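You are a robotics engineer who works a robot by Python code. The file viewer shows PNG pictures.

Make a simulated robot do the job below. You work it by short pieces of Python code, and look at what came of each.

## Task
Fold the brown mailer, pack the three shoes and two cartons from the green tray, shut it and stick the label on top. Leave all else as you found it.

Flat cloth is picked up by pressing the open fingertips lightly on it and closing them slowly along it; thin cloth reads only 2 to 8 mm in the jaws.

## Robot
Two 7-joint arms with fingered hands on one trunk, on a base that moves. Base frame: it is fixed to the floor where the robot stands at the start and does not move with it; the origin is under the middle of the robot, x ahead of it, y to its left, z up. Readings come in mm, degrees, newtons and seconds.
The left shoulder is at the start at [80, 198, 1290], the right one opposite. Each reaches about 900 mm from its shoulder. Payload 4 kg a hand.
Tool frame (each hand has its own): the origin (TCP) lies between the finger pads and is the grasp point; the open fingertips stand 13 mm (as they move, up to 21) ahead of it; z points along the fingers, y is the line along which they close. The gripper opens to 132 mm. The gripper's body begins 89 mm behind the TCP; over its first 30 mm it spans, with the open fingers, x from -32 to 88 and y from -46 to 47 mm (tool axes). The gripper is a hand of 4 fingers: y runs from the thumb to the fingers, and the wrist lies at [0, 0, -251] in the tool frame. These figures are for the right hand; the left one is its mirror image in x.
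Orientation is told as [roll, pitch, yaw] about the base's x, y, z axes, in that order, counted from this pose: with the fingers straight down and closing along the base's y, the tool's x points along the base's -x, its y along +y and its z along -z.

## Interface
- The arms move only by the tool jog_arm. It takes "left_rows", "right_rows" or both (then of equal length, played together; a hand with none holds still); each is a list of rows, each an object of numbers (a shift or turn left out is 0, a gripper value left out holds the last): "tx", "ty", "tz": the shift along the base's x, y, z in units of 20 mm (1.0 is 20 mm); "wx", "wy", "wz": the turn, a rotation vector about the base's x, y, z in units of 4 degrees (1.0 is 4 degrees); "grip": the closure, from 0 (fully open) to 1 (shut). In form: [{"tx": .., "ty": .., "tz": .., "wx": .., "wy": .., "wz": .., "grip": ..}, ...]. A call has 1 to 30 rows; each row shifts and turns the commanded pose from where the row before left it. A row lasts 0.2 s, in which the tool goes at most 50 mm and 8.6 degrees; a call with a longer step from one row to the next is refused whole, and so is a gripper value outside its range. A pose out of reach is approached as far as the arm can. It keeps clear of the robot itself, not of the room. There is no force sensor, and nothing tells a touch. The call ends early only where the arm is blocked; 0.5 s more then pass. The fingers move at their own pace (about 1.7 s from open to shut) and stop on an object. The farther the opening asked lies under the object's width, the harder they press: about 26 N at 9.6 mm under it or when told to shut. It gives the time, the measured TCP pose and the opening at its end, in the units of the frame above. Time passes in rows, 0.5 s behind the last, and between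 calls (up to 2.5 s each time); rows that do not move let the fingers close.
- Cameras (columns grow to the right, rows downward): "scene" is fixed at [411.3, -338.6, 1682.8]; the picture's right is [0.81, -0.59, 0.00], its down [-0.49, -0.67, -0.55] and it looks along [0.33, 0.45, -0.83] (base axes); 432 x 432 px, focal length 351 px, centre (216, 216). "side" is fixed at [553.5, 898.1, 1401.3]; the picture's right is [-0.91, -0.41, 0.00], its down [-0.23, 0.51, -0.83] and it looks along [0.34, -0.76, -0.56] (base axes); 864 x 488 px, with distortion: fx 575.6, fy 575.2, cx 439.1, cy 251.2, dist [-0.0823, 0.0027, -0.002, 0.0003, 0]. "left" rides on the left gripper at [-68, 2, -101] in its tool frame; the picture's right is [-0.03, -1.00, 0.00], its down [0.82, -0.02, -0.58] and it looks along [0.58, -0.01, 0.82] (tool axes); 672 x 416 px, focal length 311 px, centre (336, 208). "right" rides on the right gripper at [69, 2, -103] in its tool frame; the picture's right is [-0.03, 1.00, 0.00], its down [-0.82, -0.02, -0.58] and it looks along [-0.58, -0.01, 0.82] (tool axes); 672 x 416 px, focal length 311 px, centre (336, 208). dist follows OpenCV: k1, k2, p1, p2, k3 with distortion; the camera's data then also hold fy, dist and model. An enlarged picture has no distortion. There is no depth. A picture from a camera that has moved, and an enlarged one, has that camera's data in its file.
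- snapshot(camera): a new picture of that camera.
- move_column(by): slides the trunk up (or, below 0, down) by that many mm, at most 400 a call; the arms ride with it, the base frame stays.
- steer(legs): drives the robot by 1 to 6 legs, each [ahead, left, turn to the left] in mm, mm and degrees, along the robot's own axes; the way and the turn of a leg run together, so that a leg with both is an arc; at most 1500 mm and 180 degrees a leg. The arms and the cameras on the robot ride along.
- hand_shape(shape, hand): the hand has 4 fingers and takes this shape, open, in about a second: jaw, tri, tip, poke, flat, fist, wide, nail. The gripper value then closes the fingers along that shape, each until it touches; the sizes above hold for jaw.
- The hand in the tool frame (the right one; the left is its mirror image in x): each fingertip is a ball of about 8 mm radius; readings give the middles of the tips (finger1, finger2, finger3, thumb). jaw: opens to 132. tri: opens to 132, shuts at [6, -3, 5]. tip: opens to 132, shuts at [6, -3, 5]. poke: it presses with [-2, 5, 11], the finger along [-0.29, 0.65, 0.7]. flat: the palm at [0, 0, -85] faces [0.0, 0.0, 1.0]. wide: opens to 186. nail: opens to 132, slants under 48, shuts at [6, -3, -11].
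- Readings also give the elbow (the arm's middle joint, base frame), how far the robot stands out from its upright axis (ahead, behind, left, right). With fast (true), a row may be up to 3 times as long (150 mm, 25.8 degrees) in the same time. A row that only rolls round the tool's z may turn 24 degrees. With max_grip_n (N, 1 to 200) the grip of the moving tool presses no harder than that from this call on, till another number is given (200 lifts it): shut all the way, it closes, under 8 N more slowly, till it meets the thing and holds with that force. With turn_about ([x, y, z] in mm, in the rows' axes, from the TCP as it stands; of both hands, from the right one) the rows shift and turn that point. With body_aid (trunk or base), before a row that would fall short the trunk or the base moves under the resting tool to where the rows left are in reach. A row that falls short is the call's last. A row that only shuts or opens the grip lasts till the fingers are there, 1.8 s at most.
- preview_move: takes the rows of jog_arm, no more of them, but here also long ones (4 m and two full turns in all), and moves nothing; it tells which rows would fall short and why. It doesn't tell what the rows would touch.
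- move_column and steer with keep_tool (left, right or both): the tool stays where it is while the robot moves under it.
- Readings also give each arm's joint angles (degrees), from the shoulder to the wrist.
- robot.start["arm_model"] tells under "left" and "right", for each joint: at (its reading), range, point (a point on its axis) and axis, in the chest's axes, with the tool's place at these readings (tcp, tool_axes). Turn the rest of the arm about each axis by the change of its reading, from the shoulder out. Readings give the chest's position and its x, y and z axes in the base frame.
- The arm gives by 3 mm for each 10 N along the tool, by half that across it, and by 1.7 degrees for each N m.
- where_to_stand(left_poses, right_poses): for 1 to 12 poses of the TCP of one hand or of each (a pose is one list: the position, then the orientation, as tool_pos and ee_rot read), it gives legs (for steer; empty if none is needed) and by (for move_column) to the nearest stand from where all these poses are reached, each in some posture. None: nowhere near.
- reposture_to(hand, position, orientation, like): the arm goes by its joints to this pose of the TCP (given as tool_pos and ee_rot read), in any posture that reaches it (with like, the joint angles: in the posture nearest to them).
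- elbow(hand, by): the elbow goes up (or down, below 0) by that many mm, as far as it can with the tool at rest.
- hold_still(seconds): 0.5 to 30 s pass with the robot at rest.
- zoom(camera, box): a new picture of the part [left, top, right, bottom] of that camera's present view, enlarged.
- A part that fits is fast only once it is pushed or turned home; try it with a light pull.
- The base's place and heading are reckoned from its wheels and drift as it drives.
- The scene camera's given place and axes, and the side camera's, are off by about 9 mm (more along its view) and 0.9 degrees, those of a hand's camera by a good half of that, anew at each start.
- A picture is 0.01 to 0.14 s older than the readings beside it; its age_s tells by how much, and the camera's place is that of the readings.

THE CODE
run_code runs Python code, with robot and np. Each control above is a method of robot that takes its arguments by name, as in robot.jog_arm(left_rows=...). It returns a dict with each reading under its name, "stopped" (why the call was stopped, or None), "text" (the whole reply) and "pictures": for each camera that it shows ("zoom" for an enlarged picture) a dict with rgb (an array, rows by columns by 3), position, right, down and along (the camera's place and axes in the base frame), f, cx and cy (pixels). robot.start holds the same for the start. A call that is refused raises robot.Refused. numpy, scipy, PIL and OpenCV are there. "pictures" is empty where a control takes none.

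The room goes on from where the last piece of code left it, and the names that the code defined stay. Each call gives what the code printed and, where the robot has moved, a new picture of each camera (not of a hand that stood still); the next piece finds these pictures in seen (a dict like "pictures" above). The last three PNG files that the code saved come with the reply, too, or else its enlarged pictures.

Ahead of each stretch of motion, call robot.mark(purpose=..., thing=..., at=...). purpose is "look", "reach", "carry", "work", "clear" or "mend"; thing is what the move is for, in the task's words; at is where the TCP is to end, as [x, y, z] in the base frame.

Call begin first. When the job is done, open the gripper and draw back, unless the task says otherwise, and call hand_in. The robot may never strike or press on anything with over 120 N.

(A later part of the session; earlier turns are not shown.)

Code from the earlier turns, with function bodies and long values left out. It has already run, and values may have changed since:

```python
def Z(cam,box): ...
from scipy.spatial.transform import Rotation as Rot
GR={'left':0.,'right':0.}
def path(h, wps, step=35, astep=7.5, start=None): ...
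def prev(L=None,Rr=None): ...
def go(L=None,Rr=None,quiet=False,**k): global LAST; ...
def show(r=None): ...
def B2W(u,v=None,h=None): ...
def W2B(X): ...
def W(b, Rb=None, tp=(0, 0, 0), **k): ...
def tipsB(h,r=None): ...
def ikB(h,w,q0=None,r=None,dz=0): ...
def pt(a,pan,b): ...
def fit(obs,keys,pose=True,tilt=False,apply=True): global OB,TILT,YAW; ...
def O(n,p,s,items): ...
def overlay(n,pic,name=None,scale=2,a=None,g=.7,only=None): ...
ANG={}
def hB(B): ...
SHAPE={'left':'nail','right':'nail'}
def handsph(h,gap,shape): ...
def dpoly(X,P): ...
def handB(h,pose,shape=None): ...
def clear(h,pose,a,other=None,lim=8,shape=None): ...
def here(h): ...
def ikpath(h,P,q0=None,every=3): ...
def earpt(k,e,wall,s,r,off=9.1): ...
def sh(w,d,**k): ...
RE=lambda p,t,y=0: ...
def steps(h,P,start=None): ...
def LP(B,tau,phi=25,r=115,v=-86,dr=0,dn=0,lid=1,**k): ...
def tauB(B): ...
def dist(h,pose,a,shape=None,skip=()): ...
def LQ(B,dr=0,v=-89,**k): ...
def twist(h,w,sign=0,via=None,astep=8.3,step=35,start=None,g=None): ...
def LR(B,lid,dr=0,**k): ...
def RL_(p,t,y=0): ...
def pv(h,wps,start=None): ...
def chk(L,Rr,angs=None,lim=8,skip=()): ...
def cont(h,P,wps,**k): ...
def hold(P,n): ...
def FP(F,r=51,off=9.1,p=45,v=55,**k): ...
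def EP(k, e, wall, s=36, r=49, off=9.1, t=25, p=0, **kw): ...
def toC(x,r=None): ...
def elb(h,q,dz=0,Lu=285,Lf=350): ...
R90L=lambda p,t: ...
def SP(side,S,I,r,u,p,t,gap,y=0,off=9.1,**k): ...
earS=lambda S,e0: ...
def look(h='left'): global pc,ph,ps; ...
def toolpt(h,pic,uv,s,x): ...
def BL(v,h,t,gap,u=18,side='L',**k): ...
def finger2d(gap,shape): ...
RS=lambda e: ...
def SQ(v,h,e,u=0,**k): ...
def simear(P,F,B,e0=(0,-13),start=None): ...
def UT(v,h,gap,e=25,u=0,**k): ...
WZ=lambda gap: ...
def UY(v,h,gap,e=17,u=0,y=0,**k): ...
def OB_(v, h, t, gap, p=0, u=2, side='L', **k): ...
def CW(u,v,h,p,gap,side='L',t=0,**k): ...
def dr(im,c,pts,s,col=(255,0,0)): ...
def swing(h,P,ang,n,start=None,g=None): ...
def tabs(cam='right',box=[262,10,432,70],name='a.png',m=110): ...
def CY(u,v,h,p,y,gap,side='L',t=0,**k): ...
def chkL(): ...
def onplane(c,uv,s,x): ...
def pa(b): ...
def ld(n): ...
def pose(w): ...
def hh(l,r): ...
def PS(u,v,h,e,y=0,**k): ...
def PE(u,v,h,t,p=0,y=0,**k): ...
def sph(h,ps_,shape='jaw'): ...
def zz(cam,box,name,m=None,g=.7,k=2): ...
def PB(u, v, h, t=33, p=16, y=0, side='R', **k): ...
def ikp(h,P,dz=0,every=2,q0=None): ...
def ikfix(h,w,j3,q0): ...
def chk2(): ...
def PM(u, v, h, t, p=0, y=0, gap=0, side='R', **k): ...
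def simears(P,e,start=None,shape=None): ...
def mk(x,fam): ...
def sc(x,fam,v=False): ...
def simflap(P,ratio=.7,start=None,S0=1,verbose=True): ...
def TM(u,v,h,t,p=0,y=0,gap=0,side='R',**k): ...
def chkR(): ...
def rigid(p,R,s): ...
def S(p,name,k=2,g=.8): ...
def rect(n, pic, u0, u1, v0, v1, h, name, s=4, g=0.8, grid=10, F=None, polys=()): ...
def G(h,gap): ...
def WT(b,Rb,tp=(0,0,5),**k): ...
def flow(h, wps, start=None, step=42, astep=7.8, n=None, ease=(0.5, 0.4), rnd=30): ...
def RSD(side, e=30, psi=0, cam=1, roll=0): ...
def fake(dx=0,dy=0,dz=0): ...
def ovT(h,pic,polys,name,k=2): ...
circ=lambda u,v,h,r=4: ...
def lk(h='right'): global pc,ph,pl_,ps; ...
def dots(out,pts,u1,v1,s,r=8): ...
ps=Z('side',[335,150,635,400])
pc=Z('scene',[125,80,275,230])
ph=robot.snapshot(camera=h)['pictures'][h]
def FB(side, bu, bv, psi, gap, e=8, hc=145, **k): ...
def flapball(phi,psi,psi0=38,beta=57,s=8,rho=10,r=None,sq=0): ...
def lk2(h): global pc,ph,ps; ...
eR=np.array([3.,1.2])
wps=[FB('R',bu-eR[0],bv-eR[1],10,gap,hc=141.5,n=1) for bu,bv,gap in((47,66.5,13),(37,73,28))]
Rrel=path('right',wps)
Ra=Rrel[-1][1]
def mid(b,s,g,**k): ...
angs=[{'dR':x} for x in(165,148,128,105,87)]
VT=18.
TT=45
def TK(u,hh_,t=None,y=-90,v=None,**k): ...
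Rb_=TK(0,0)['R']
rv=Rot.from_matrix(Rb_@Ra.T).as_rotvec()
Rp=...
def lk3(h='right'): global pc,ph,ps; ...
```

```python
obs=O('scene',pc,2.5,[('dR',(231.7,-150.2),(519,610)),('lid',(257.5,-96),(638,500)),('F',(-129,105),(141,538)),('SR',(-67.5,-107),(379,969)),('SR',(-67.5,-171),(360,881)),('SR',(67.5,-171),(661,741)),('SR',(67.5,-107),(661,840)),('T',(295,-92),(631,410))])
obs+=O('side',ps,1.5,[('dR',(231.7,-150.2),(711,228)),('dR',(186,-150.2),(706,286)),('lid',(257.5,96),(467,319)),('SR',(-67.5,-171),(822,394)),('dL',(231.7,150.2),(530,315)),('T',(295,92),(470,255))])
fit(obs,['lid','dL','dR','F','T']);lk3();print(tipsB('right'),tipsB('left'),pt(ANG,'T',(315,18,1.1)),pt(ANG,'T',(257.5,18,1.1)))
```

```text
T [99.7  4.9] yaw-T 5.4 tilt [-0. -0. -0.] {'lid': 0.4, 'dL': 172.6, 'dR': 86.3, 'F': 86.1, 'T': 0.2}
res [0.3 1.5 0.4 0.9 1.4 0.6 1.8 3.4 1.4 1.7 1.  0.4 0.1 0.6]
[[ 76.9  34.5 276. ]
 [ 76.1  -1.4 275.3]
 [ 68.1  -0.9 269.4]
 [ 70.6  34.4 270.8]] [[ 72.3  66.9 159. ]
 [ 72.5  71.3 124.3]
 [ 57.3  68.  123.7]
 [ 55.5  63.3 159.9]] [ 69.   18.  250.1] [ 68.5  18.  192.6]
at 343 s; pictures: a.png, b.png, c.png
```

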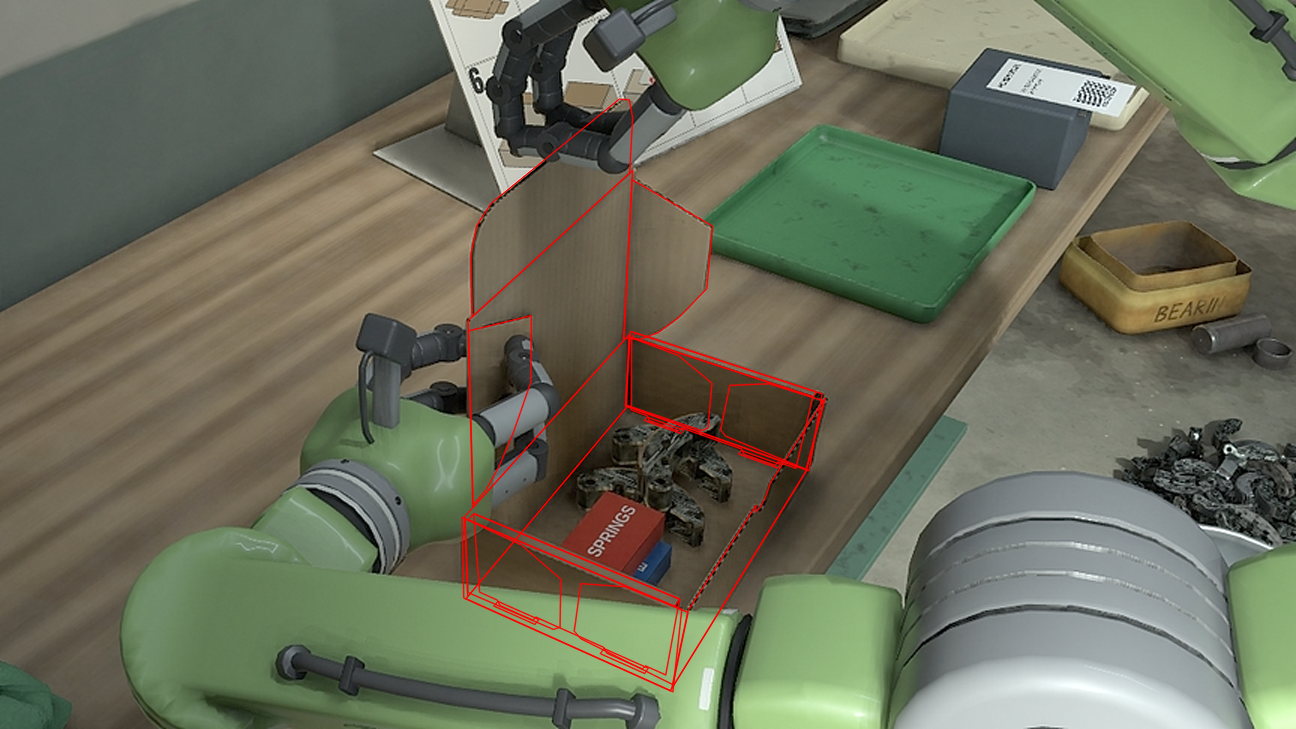

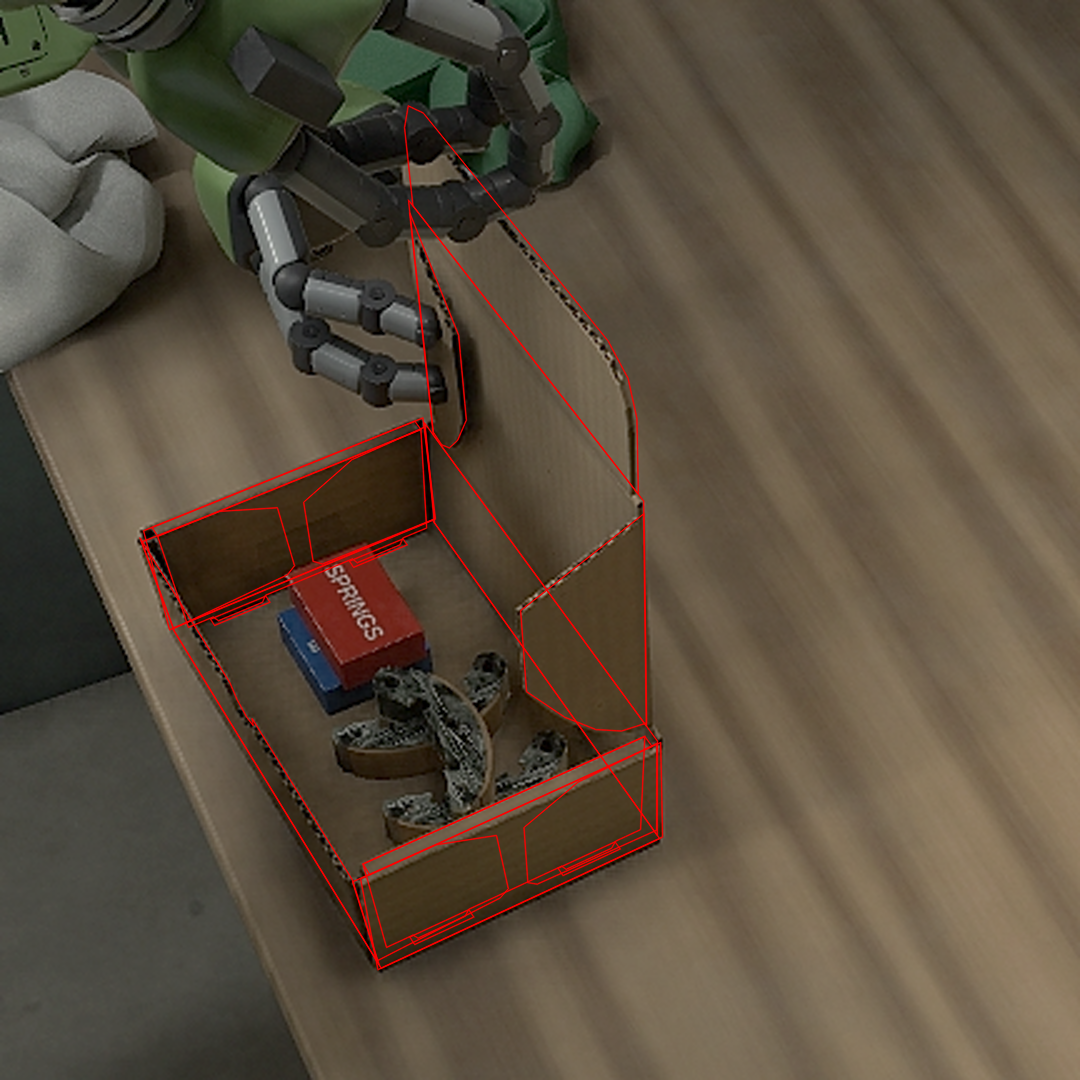

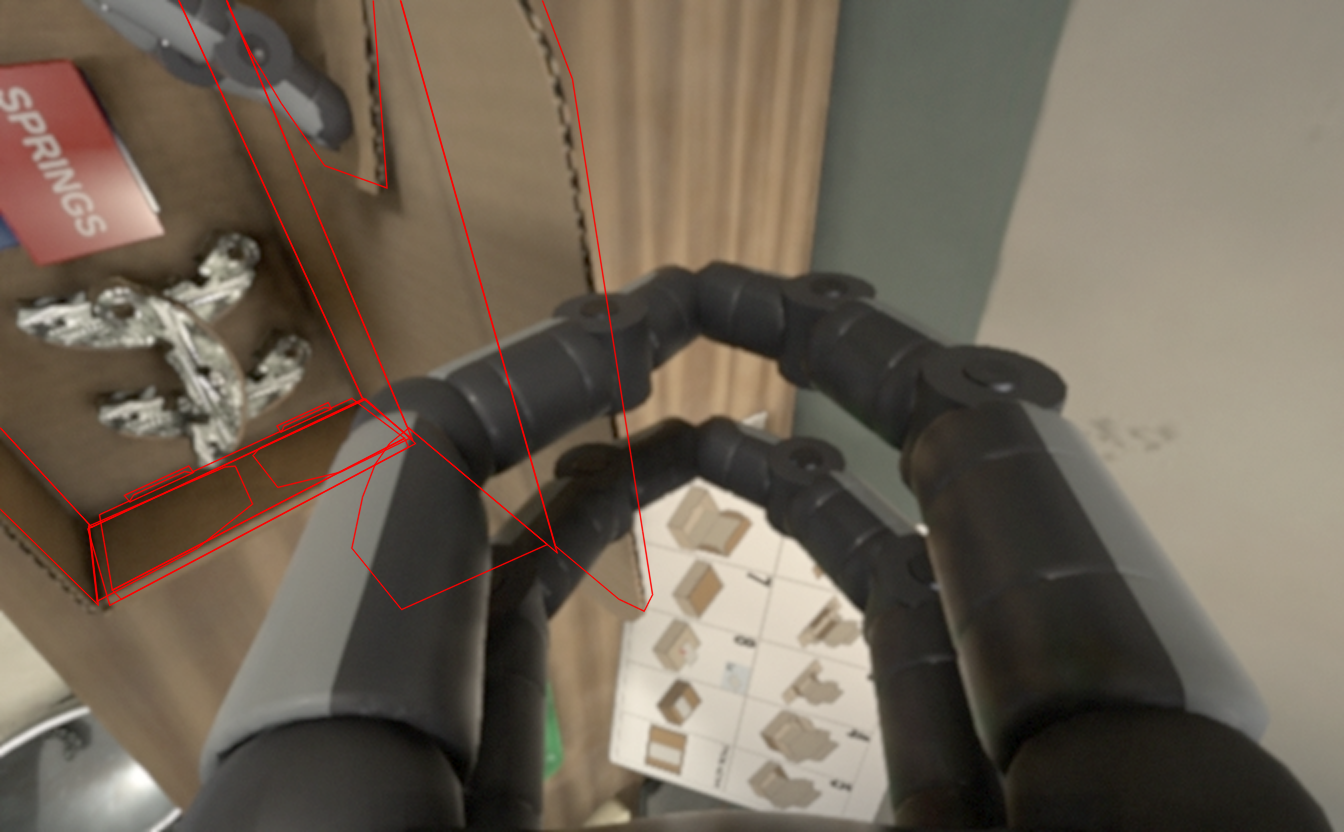

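```python
e2=lambda a:np.array([np.cos(np.radians(a)),np.sin(np.radians(a))])
HG=np.array([65.5,64.1]);S0=8.;RHO=10.
def tuckmid(th,phi,t=45,sq=0,dr=0):
    al=180-th;ga=al+phi;nu=ga-90;tau=90+t;cr=HG+128.5*e2(al);be=tau+34
    half=4.7*e2(tau+90)     # from the middle to the front ball
    if ga<be: return cr+(57.5-sq)*e2(ga)-S0*e2(be)+RHO*e2(be-90)-half
    r=57.5-S0-9*np.radians((nu-tau)+56)+dr
    if nu<=tau: return cr+r*e2(ga)+(RHO-sq)*e2(nu)-half
    return cr+(r-9.4)*e2(ga)+(RHO-sq)*e2(nu)+half
eT=np.array([2.8,-.5])
wps=[]
for phi,sq in((0,-4),(1,2),(5,4),(14,4),(26,3.5),(40,3),(54,2),(68,1),(82,0),(94,0)):
    m=tuckmid(90,phi,sq=sq)-eT;wps.append(TK(*m,n=1))
Rp=path('right',wps);print(np.array([W2B(x[0]) for x in Rp]));print(ikp('right',Rp,every=3));print([hh(here('left'),x) for x in Rp[::3]])
robot.mark(purpose='work',thing='tuck flap',at=Rp[-1][0].tolist())
r=go(None,Rp);print(tipsB('right'));print(tipsB('left'));ANG['T']=94;lk3()
```

```text
[[ 72.2  18.  269.7]
 [ 71.3  18.  263.7]
 [ 67.6  18.  261.5]
 [ 59.3  18.  260.2]
 [ 48.6  18.  256.8]
 [ 37.2  18.  250. ]
 [ 27.3  18.  240.9]
 [ 19.9  18.  229.4]
 [ 15.3  18.  216.7]
 [ 14.8  18.  206.6]]
[(0, [-34, -4, 85, 44, 10, -103, 58]), (3, [-33, -7, 85, 46, 11, -100, 54]), (6, [-35, -16, 88, 52, 10, -101, 56]), (9, [-36, -24, 87, 58, 8, -98, 57]), (10, [-36, -24, 86, 58, 7, -96, 56])]
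[(np.float64(90.1), 'ball+c', 'ball-c'), (np.float64(80.3), 'ball-c', 'ball-c'), (np.float64(67.2), 'dip-c', 'ball-c'), (np.float64(46.8), 'dip-c', 'ball-c')]
left B [ 66.   70.2 141.8] err [-0.   1.5  1.1] aerr 0.4 gap 14.2 q [17, 14, 54, 11, 119, -116, 27]
right B [ 18.3  16.8 208.3] err [ 3.4 -1.6  1.6] aerr 0.4 gap 0.0 q [-36, -23, 85, 59, 8, -97, 56]
t 345.5 chest z 1281.3
[[ 24.3  35.2 208.1]
 [ 26.1  -1.1 208.6]
 [ 19.4  -1.  203.2]
 [ 18.1  34.7 202.9]]
[[ 72.3  67.3 159.3]
 [ 72.6  71.3 124.3]
 [ 57.4  68.  123.7]
 [ 54.3  63.4 160.2]]
at 345 s; pictures: scene, right, side, a.png, b.png, c.png
```

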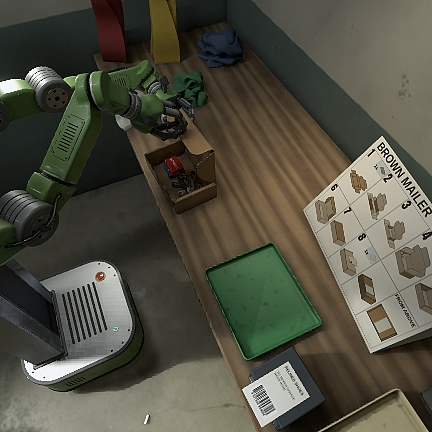

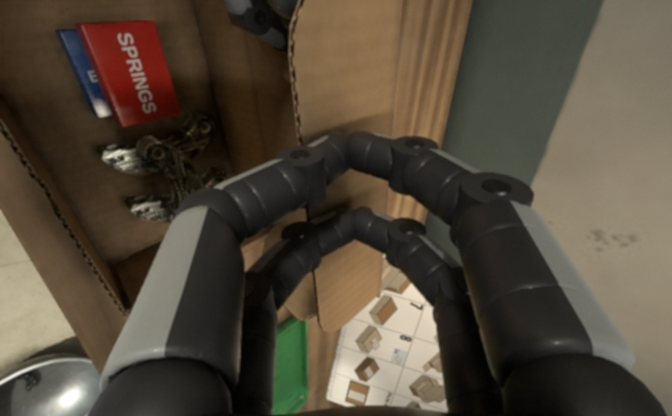

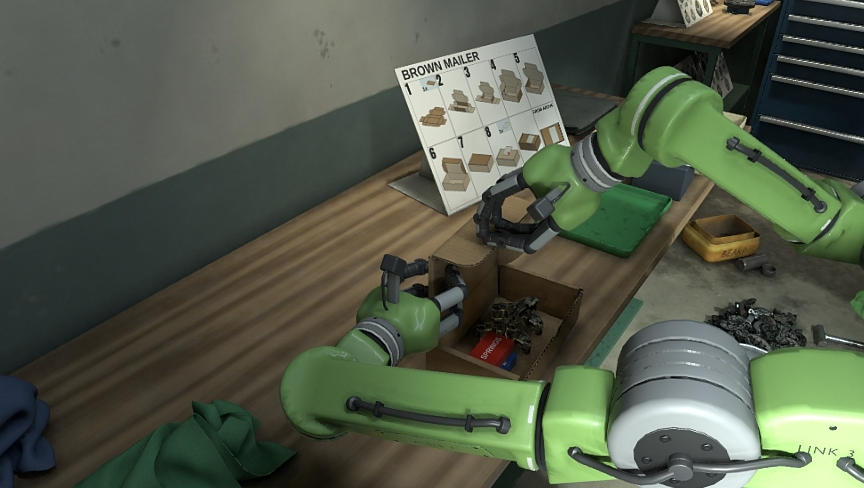

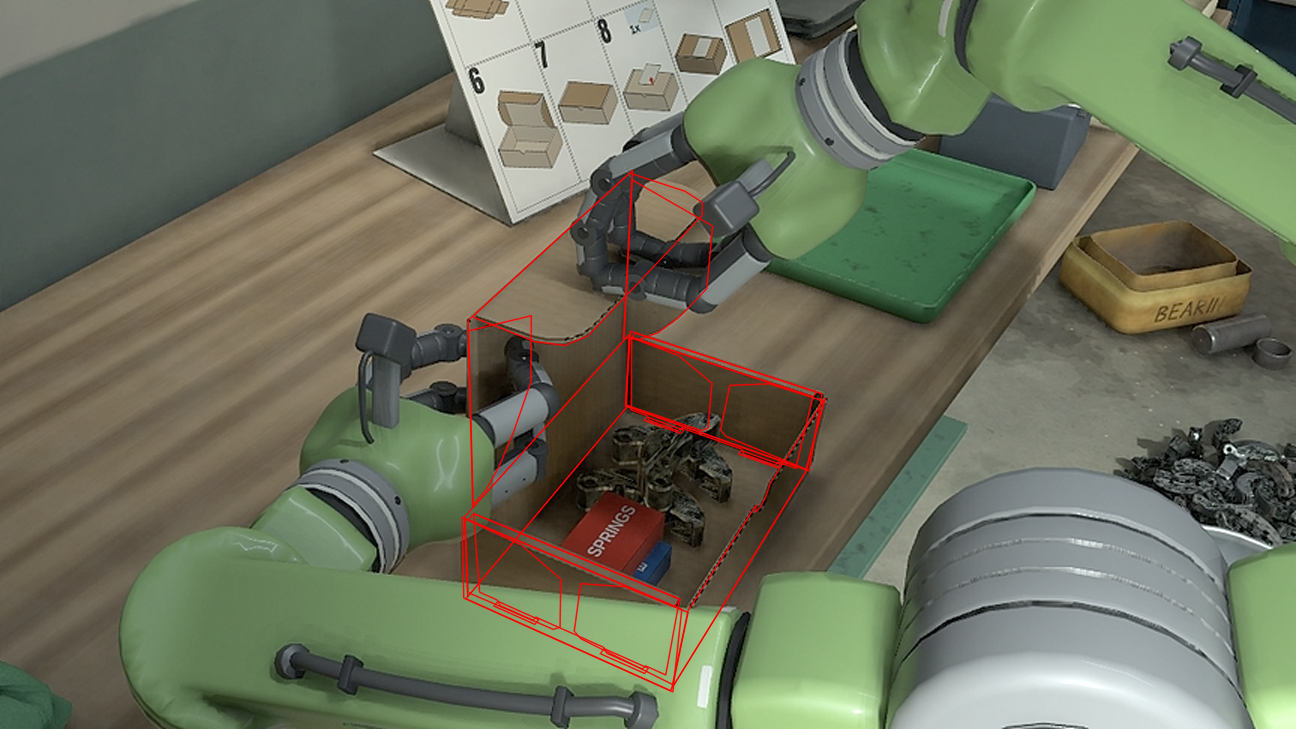

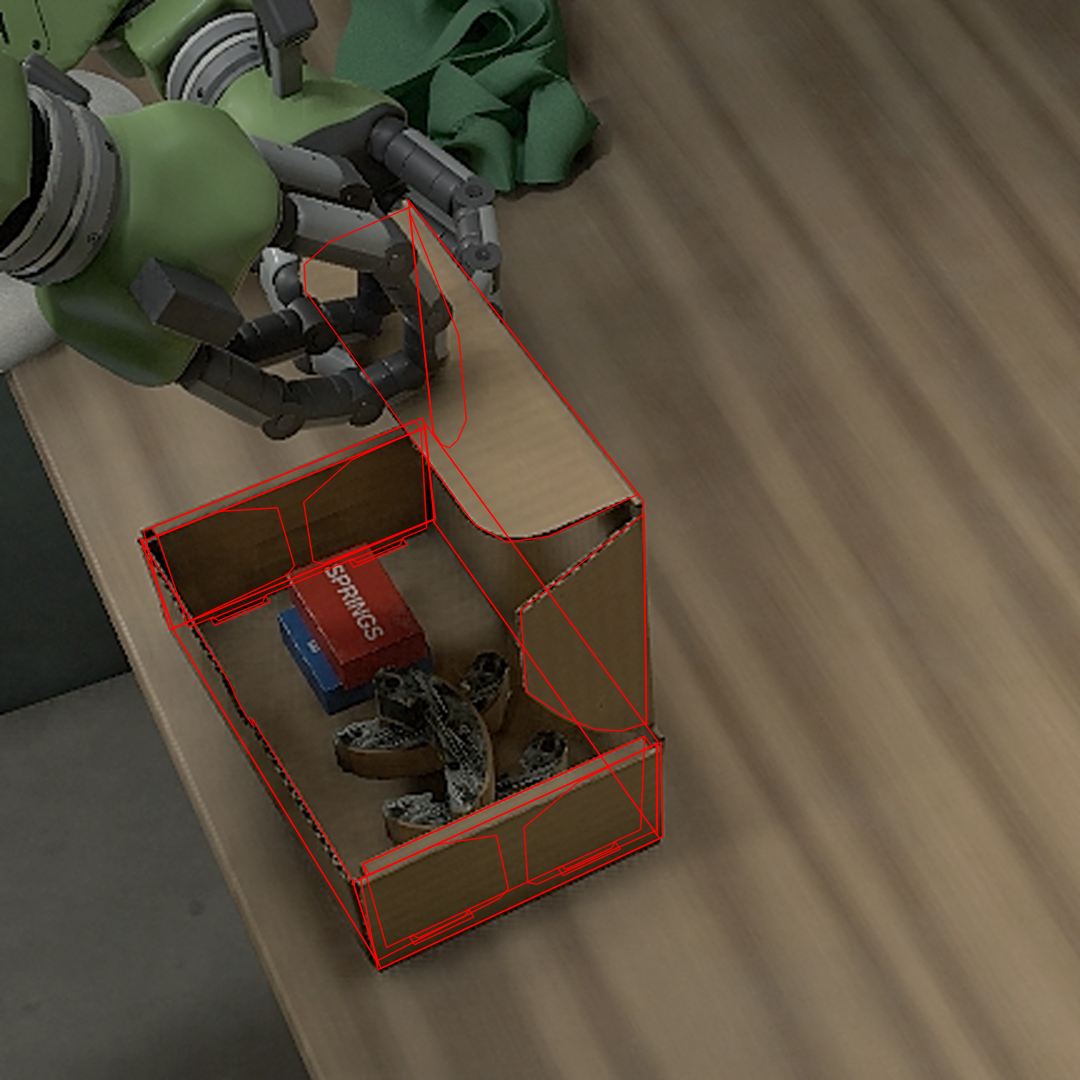

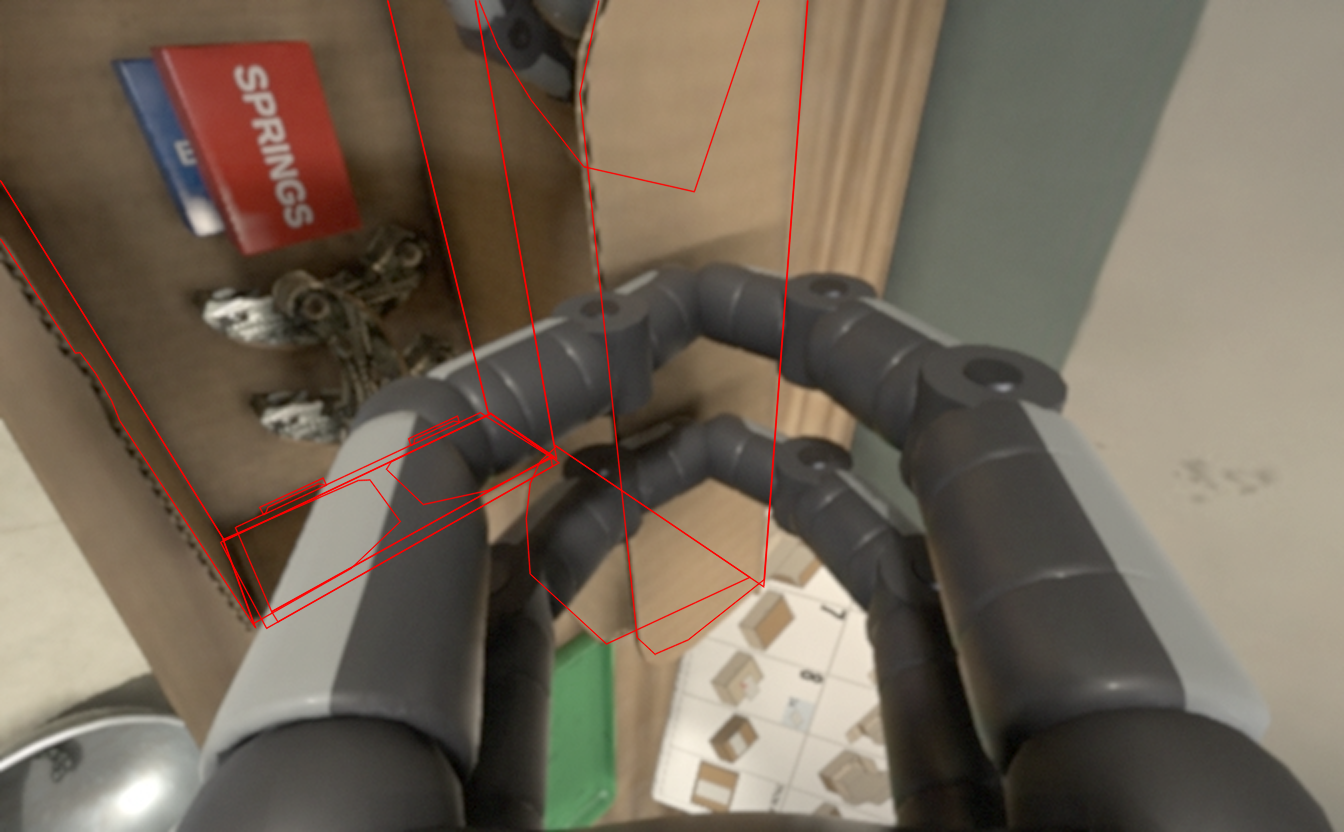

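```python
U0=65.;eL=np.array([0.,1.3])
wps=[FB('L',bu-eL[0],bv-eL[1],7,gap,hc=140.5,n=1) for bu,bv,gap in((47,66.5,12),(37,73,27))]
for phi,psi,r_ in((128,10,36.5),(105,14,38.5),(80,16,42)):
    b=flapball(phi,psi,r=r_)-eL;wps.append(FB('L',b[0],b[1],psi,40,hc=140.5,n=1))
Lrel=path('left',wps)
Lp=Lrel+flow('left',[W((36,160,130),RSD('L',15,10),(0,0,5),g=G('left',60),r=30),W((0,152,56),RSD('L',32,0),(0,0,5),g=0.)],start=Lrel[-1],ease=(.7,.4))
chk(Lp,None,[{'dL':x} for x in(165,148,128,105,87)],lim=7);print(ikp('left',Lp,every=3))
robot.mark(purpose='reach',thing='brown mailer',at=Lp[-1][0].tolist())
r=go(Lp,None);ANG['dL']=87
if not r['stopped']:
    r=robot.hand_shape(shape='wide',hand='left');LAST=r;SHAPE['left']='wide';GR['left']=0.;print(r['stopped']);show()
print(tipsB('right'));print(tipsB('left'));lk3('left')
```

```text
0 ['L lid:ball+o -3', 'L dL:ball+o 3']
1 ['L lid:ball+o 2', 'L dL:ball-c 4']
2 ['L dL:ball-c 2']
3 ['L dL:ball-c 0']
4 ['L dL:ball-c 4']
[(0, [17, 14, 54, 11, 119, -115, 27]), (3, [20, 6, 61, 14, 119, -114, 28]), (6, [27, 3, 65, 14, 118, -120, 32]), (9, [25, 4, 64, 15, 104, -128, 31]), (10, [24, 4, 63, 16, 101, -128, 30])]
left B [  0.3 157.3  60.7] err [0.5 1.  2. ] aerr 0.4 gap 131.4 q [24, 4, 62, 19, 102, -129, 30]
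right B [ 18.4  15.1 208.7] err [ 3.3 -3.3  2. ] aerr 0.4 gap 0.0 q [-36, -24, 86, 58, 8, -96, 56]
t 348.6 chest z 1285.5
None
left B [  0.3 157.3  60.7] err [0.5 1.  2. ] aerr 0.4 gap 185.9 q [24, 4, 62, 19, 102, -129, 30]
right B [ 18.4  15.1 208.7] err [ 3.3 -3.3  2. ] aerr 0.4 gap 0.0 q [-36, -24, 86, 58, 8, -96, 56]
t 349.5 chest z 1285.5
[[ 24.4  33.5 208.5]
 [ 26.2  -2.8 209. ]
 [ 19.5  -2.7 203.6]
 [ 18.2  33.  203.3]]
[[ 101.8  157.7   83.2]
 [ 102.6  177.2   52.4]
 [-102.   177.1   51.3]
 [-100.5  159.    83. ]]
at 350 s; pictures: scene, left, side, a.png, b.png, c.png
```

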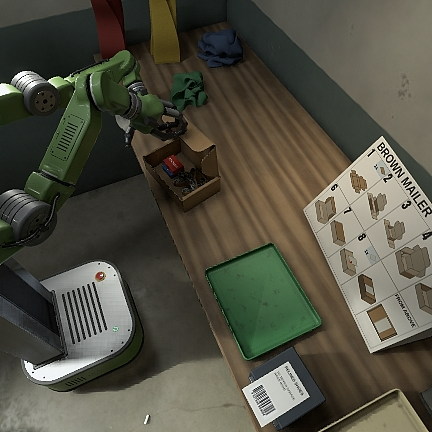

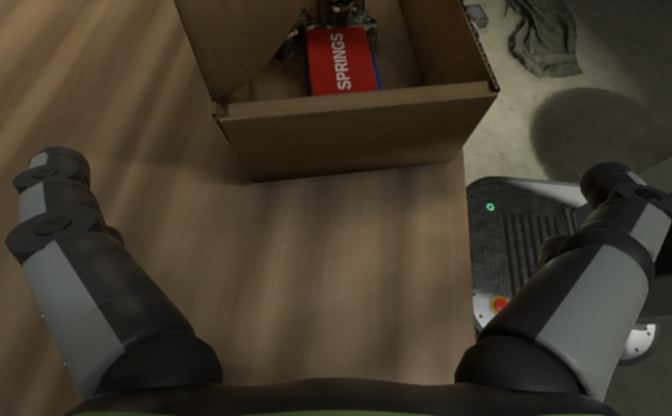

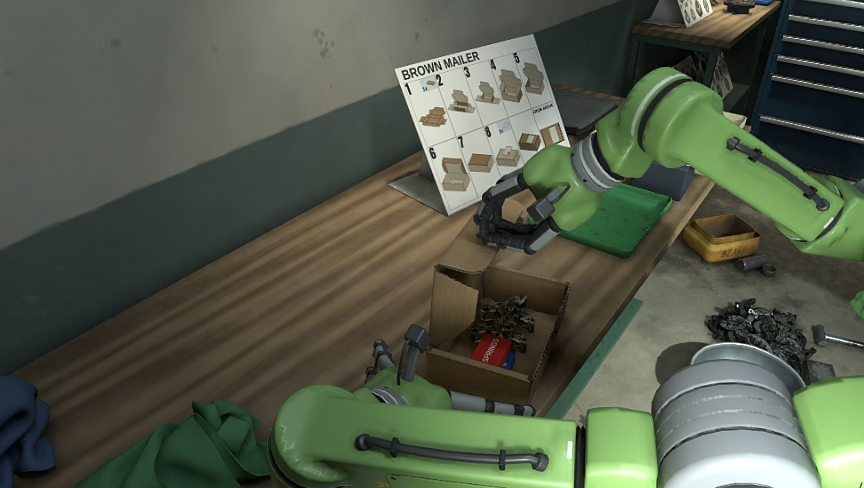

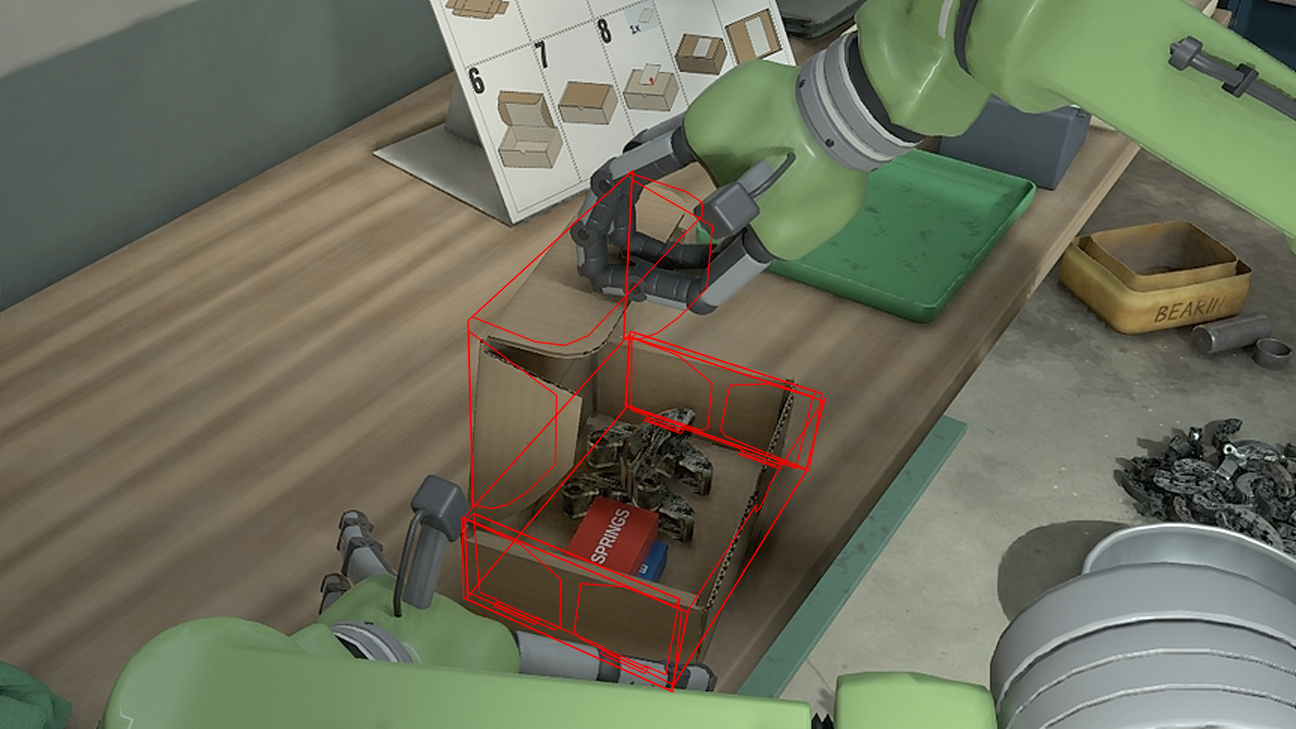

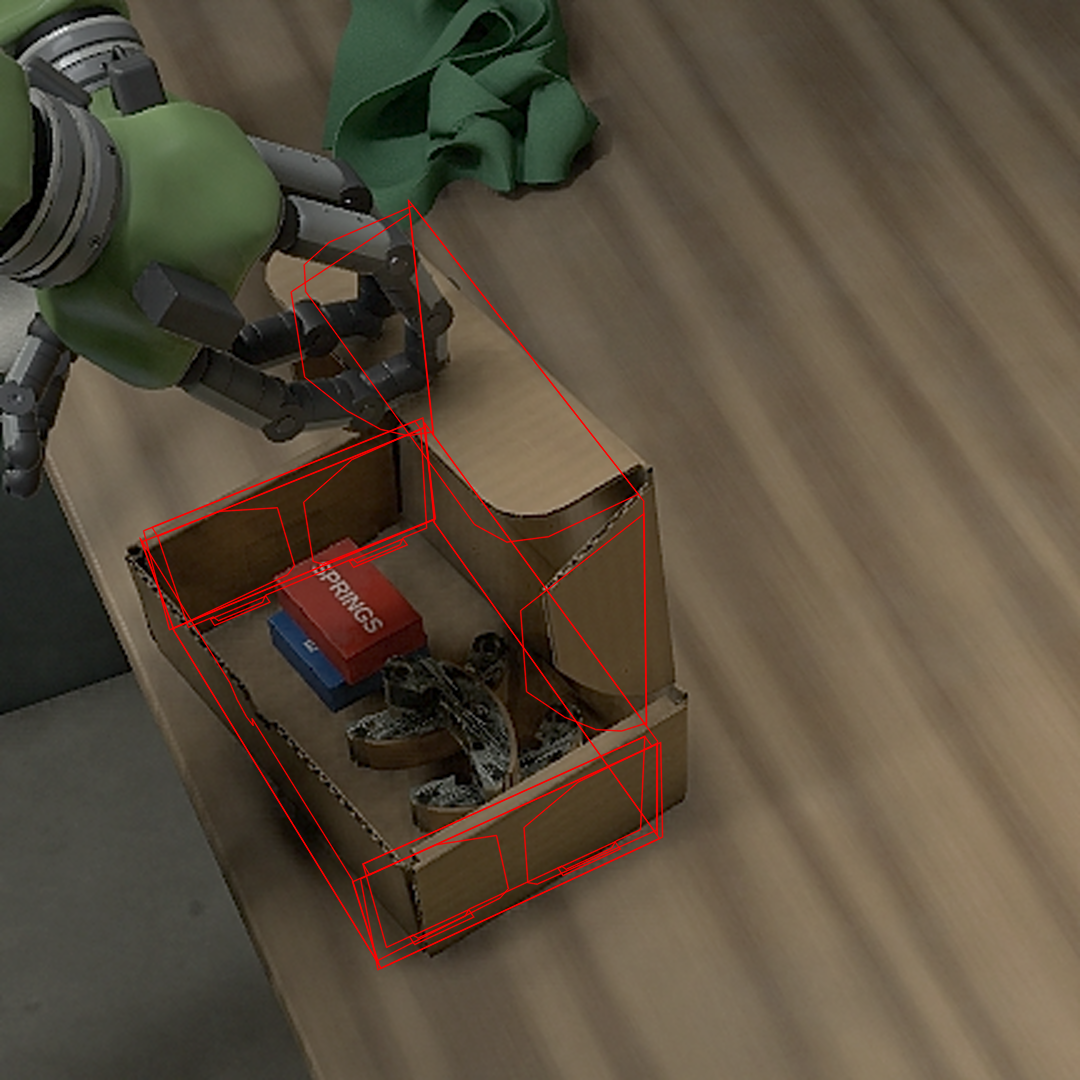

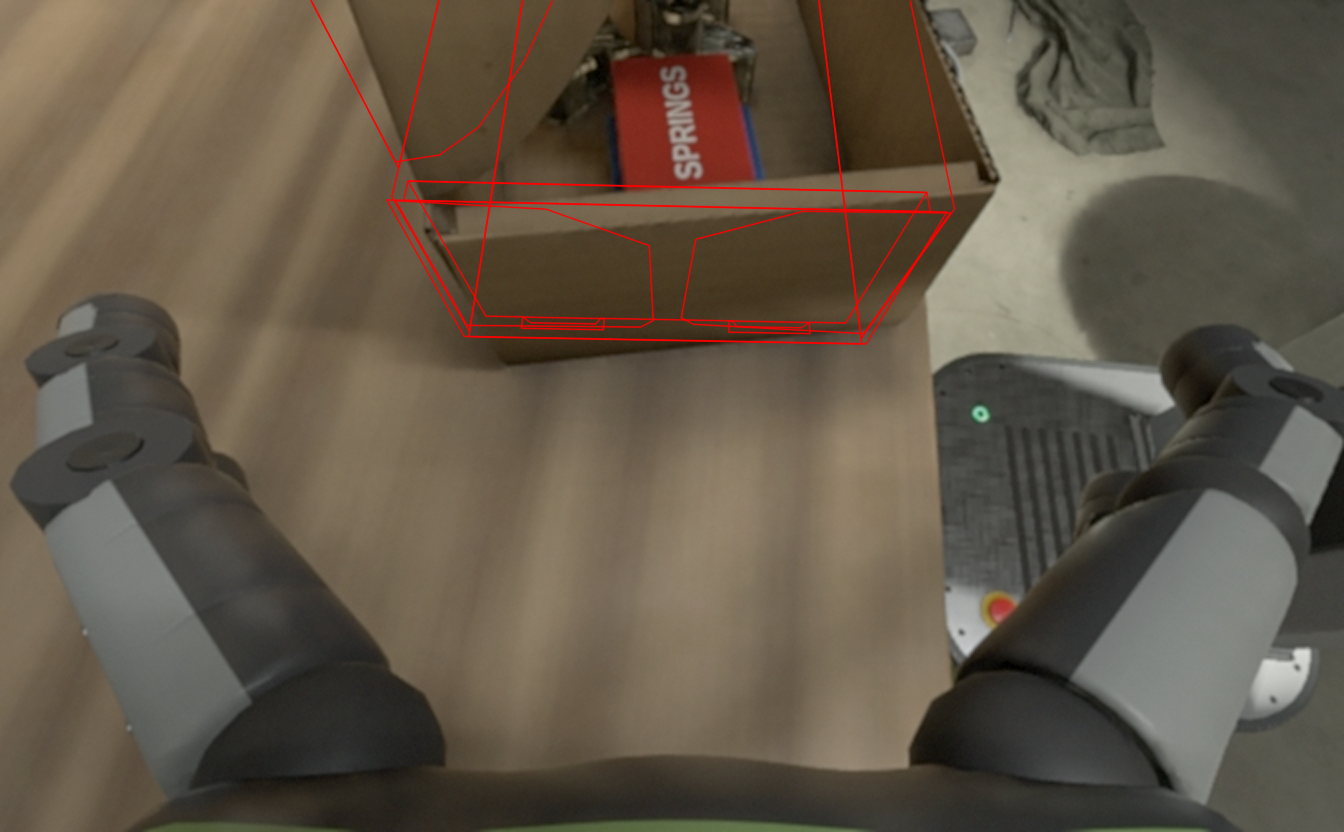

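```python
obs=O('scene',pc,2.5,[('dR',(231.7,-150.2),(543,590)),('lid',(257.5,-96),(651,469)),('F',(-129,105),(127,553)),('SR',(-67.5,-107),(430,956)),('SR',(-67.5,-171),(413,866)),('SR',(67.5,-171),(686,696)),('SR',(67.5,-107),(685,799))])
obs+=O('side',ps,1.5,[('dL',(231.7,150.2),(581,397)),('dL',(186,150.2),(573,466)),('lid',(257.5,96),(481,337)),('SR',(-67.5,-171),(791,380)),('F',(-129,105),(704,610)),('SL',(67.5,171),(464,521))])
obs+=O('left',ph,2,[('SL',(67.5,171,0),(428,238)),('SL',(-67.5,171,0),(995,186)),('SL',(67.5,107,0),(507,366)),('SL',(-67.5,107,0),(895,325))])
fit(obs,['lid','dL','dR','F'],tilt=True);lk3('left');print(tipsB('right'),tipsB('left'))
```

```text
T [104.1   9. ] yaw-T 13.6 tilt [0.4 0.1 0.8] {'lid': 3.0, 'dL': 95.6, 'dR': 88.2, 'F': 87.1}
res [1.2 1.6 0.9 1.4 0.3 1.8 1.9 1.  1.9 1.  1.5 3.9 7.3 1.7 3.  5.4 0.5]
[[ 23.7  26.7 208.5]
 [ 20.3  -9.5 209. ]
 [ 13.7  -8.4 203.6]
 [ 17.4  27.1 203.3]] [[117.9 138.7  83.2]
 [121.5 157.8  52.4]
 [-81.1 186.8  51.3]
 [-82.2 168.7  83. ]]
at 350 s; pictures: a.png, b.png, c.png
```

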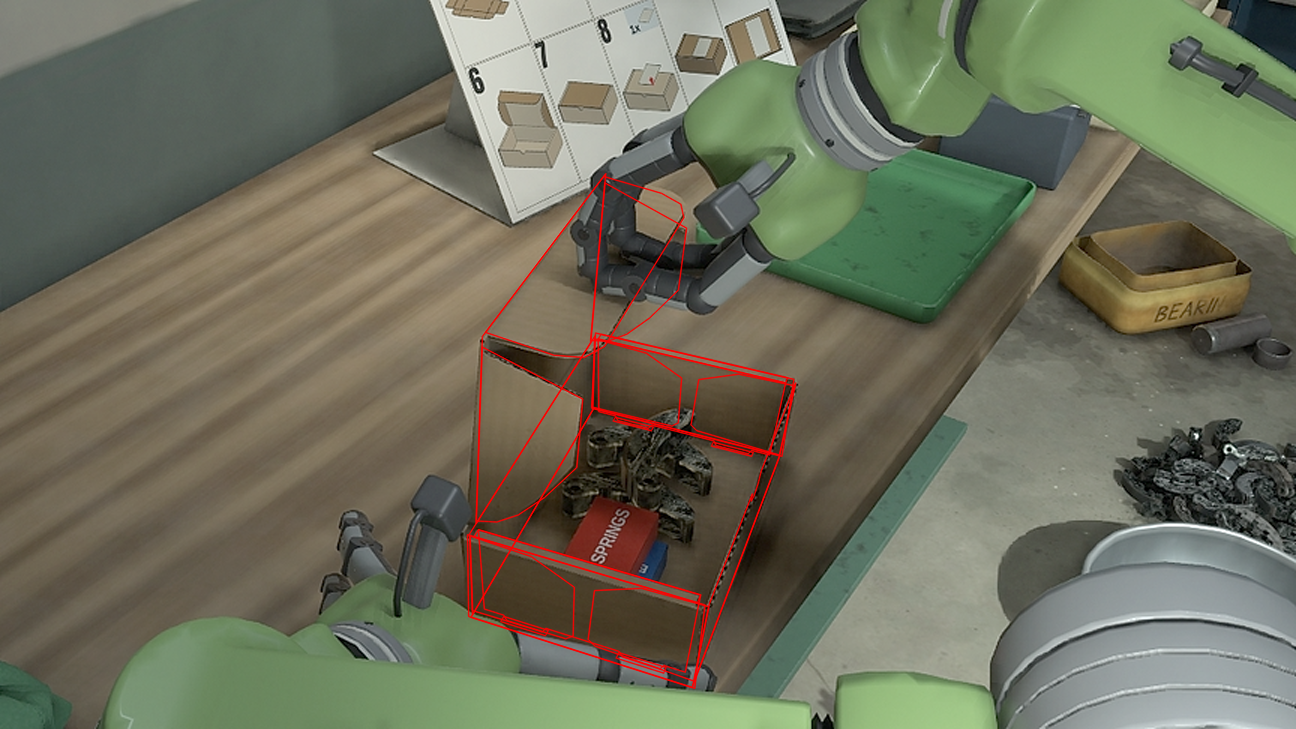

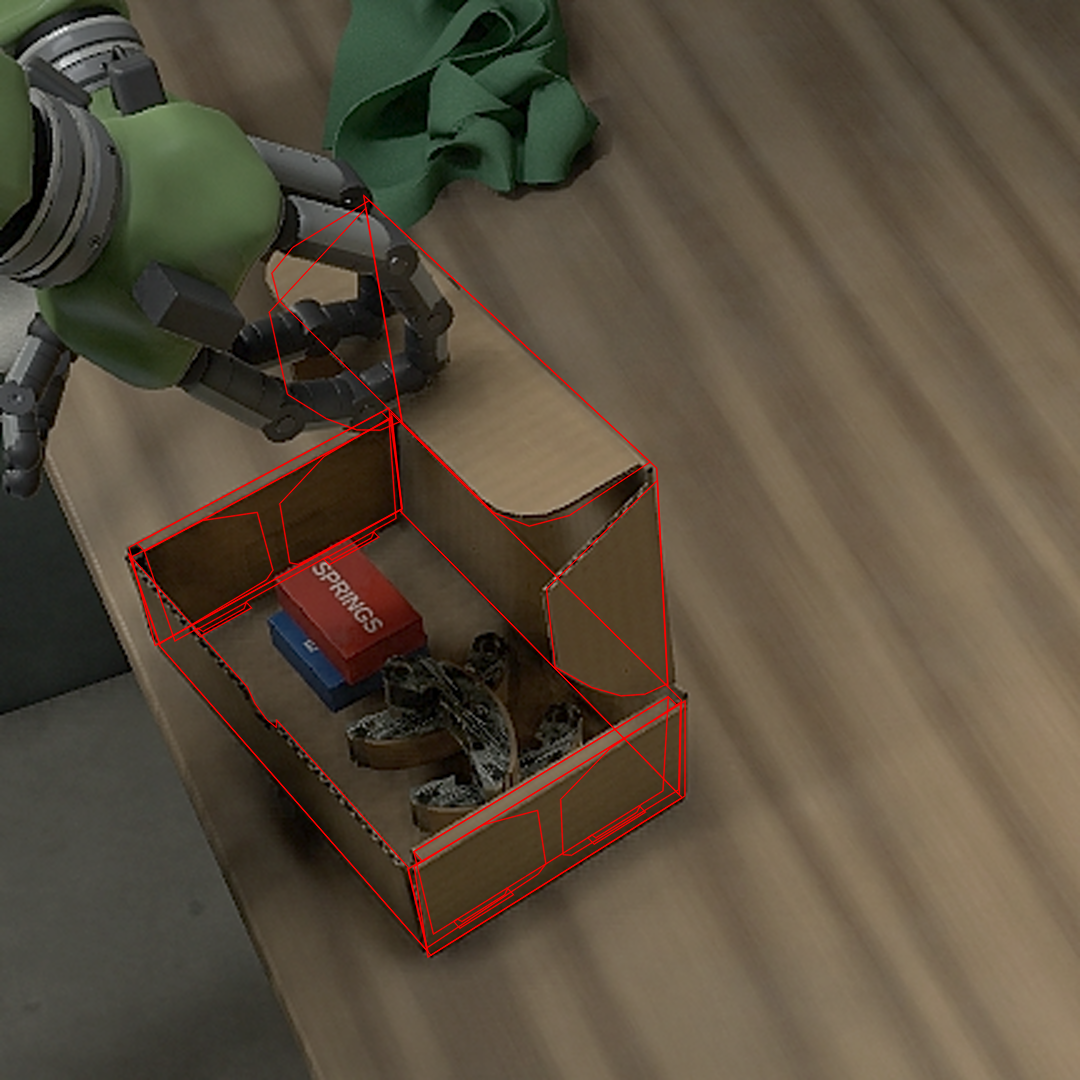

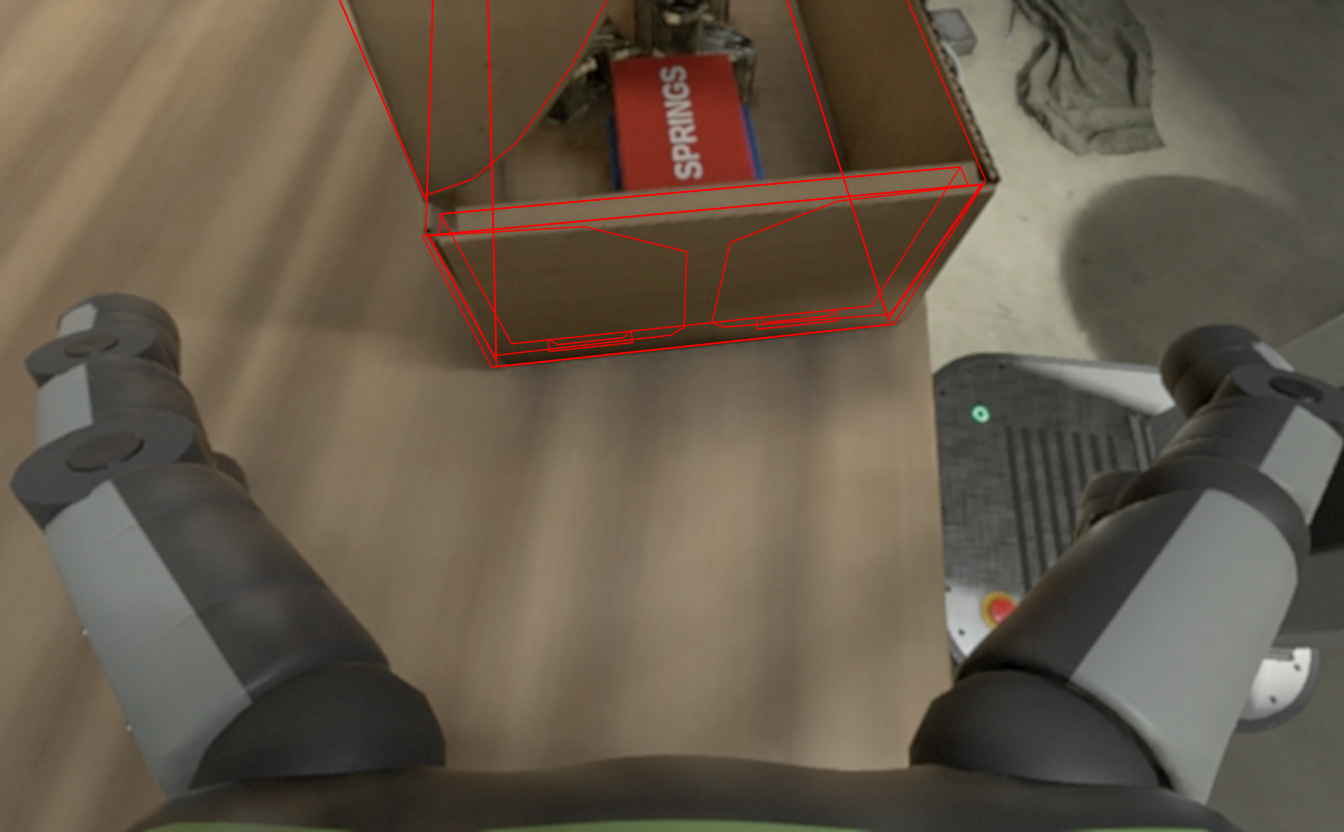

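```python
TILT=np.zeros(3);ANG['T']=92
Lp=flow('left',[W((-3,128,48),RSD('L',32,0),(0,0,5),g=G('left',170),r=15),W((-3,84,37),RSD('L',32,0),(0,0,5),g=G('left',152))],n=6)
chk(Lp,None,lim=7);print(ikp('left',Lp,every=3));print(hh(Lp[-1],here('right')))
robot.mark(purpose='reach',thing='brown mailer',at=Lp[-1][0].tolist())
r=go(Lp+[(Lp[-1][0],Lp[-1][1],G('left',110))],None,max_grip_n=10)
print(tipsB('right'));print(tipsB('left'));lk3('left')
for th,ph_ in((60,95),(35,105),(18,105)):
    m=tuckmid(th,ph_);w=TK(*m,v=12);print(th,m,ikB('right',w)[0].round(),hh(here('left'),pose(w)))
```

```text
4 ['L B:dist+c 6', 'L lid:dist+c 6', 'L dL:dist+c 7', 'L SL:mid+c 5']
5 ['L F:mid-c 3', 'L B:mid+c 0', 'L lid:mid+c 2', 'L eFL:mid-c 4', 'L eBL:mid+c 2', 'L dL:mid+c 2', 'L SL:mid+c -1', 'L sL:mid+c 2', 'L IL:mid+c 3']
[(0, [24, 4, 61, 19, 101, -129, 30]), (3, [22, -12, 69, 29, 97, -117, 31]), (6, [17, -13, 68, 31, 94, -111, 30])]
(np.float64(88.6), 'cam', 'mid-c')
left B [-1.5 90.7 41.1] err [1.5 2.5 1.4] aerr 0.1 gap 131.1 q [17, -13, 68, 31, 94, -111, 30]
right B [ 14.8   9.6 208.7] err [ 3. -3.  2.] aerr 0.4 gap 0.0 q [-36, -24, 86, 58, 8, -96, 56]
t 351.8 chest z 1285.6
[[ 23.4  27.  208.5]
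 [ 20.   -9.2 209. ]
 [ 13.4  -8.1 203.6]
 [ 17.1  27.4 203.3]]
[[ 74.7  79.4  55.3]
 [ 72.9  97.8  24.8]
 [-76.6  97.9  24. ]
 [-78.7  78.8  55.7]]
60 [-35.8 162.7] [-36. -42.  86.  72.   9. -87.  47.] (np.float64(87.2), 'cam', 'ball+c')
35 [-61.8 112.2] [-38. -48.  80.  76.   4. -80.  48.] (np.float64(54.2), 'ball-c', 'ball-c')
18 [-71.3  76.3] [-39. -49.  76.  76.   1. -74.  49.] (np.float64(33.4), 'ball-c', 'ball-c')
at 352 s; pictures: scene, left, side, a.png, b.png, c.png
```

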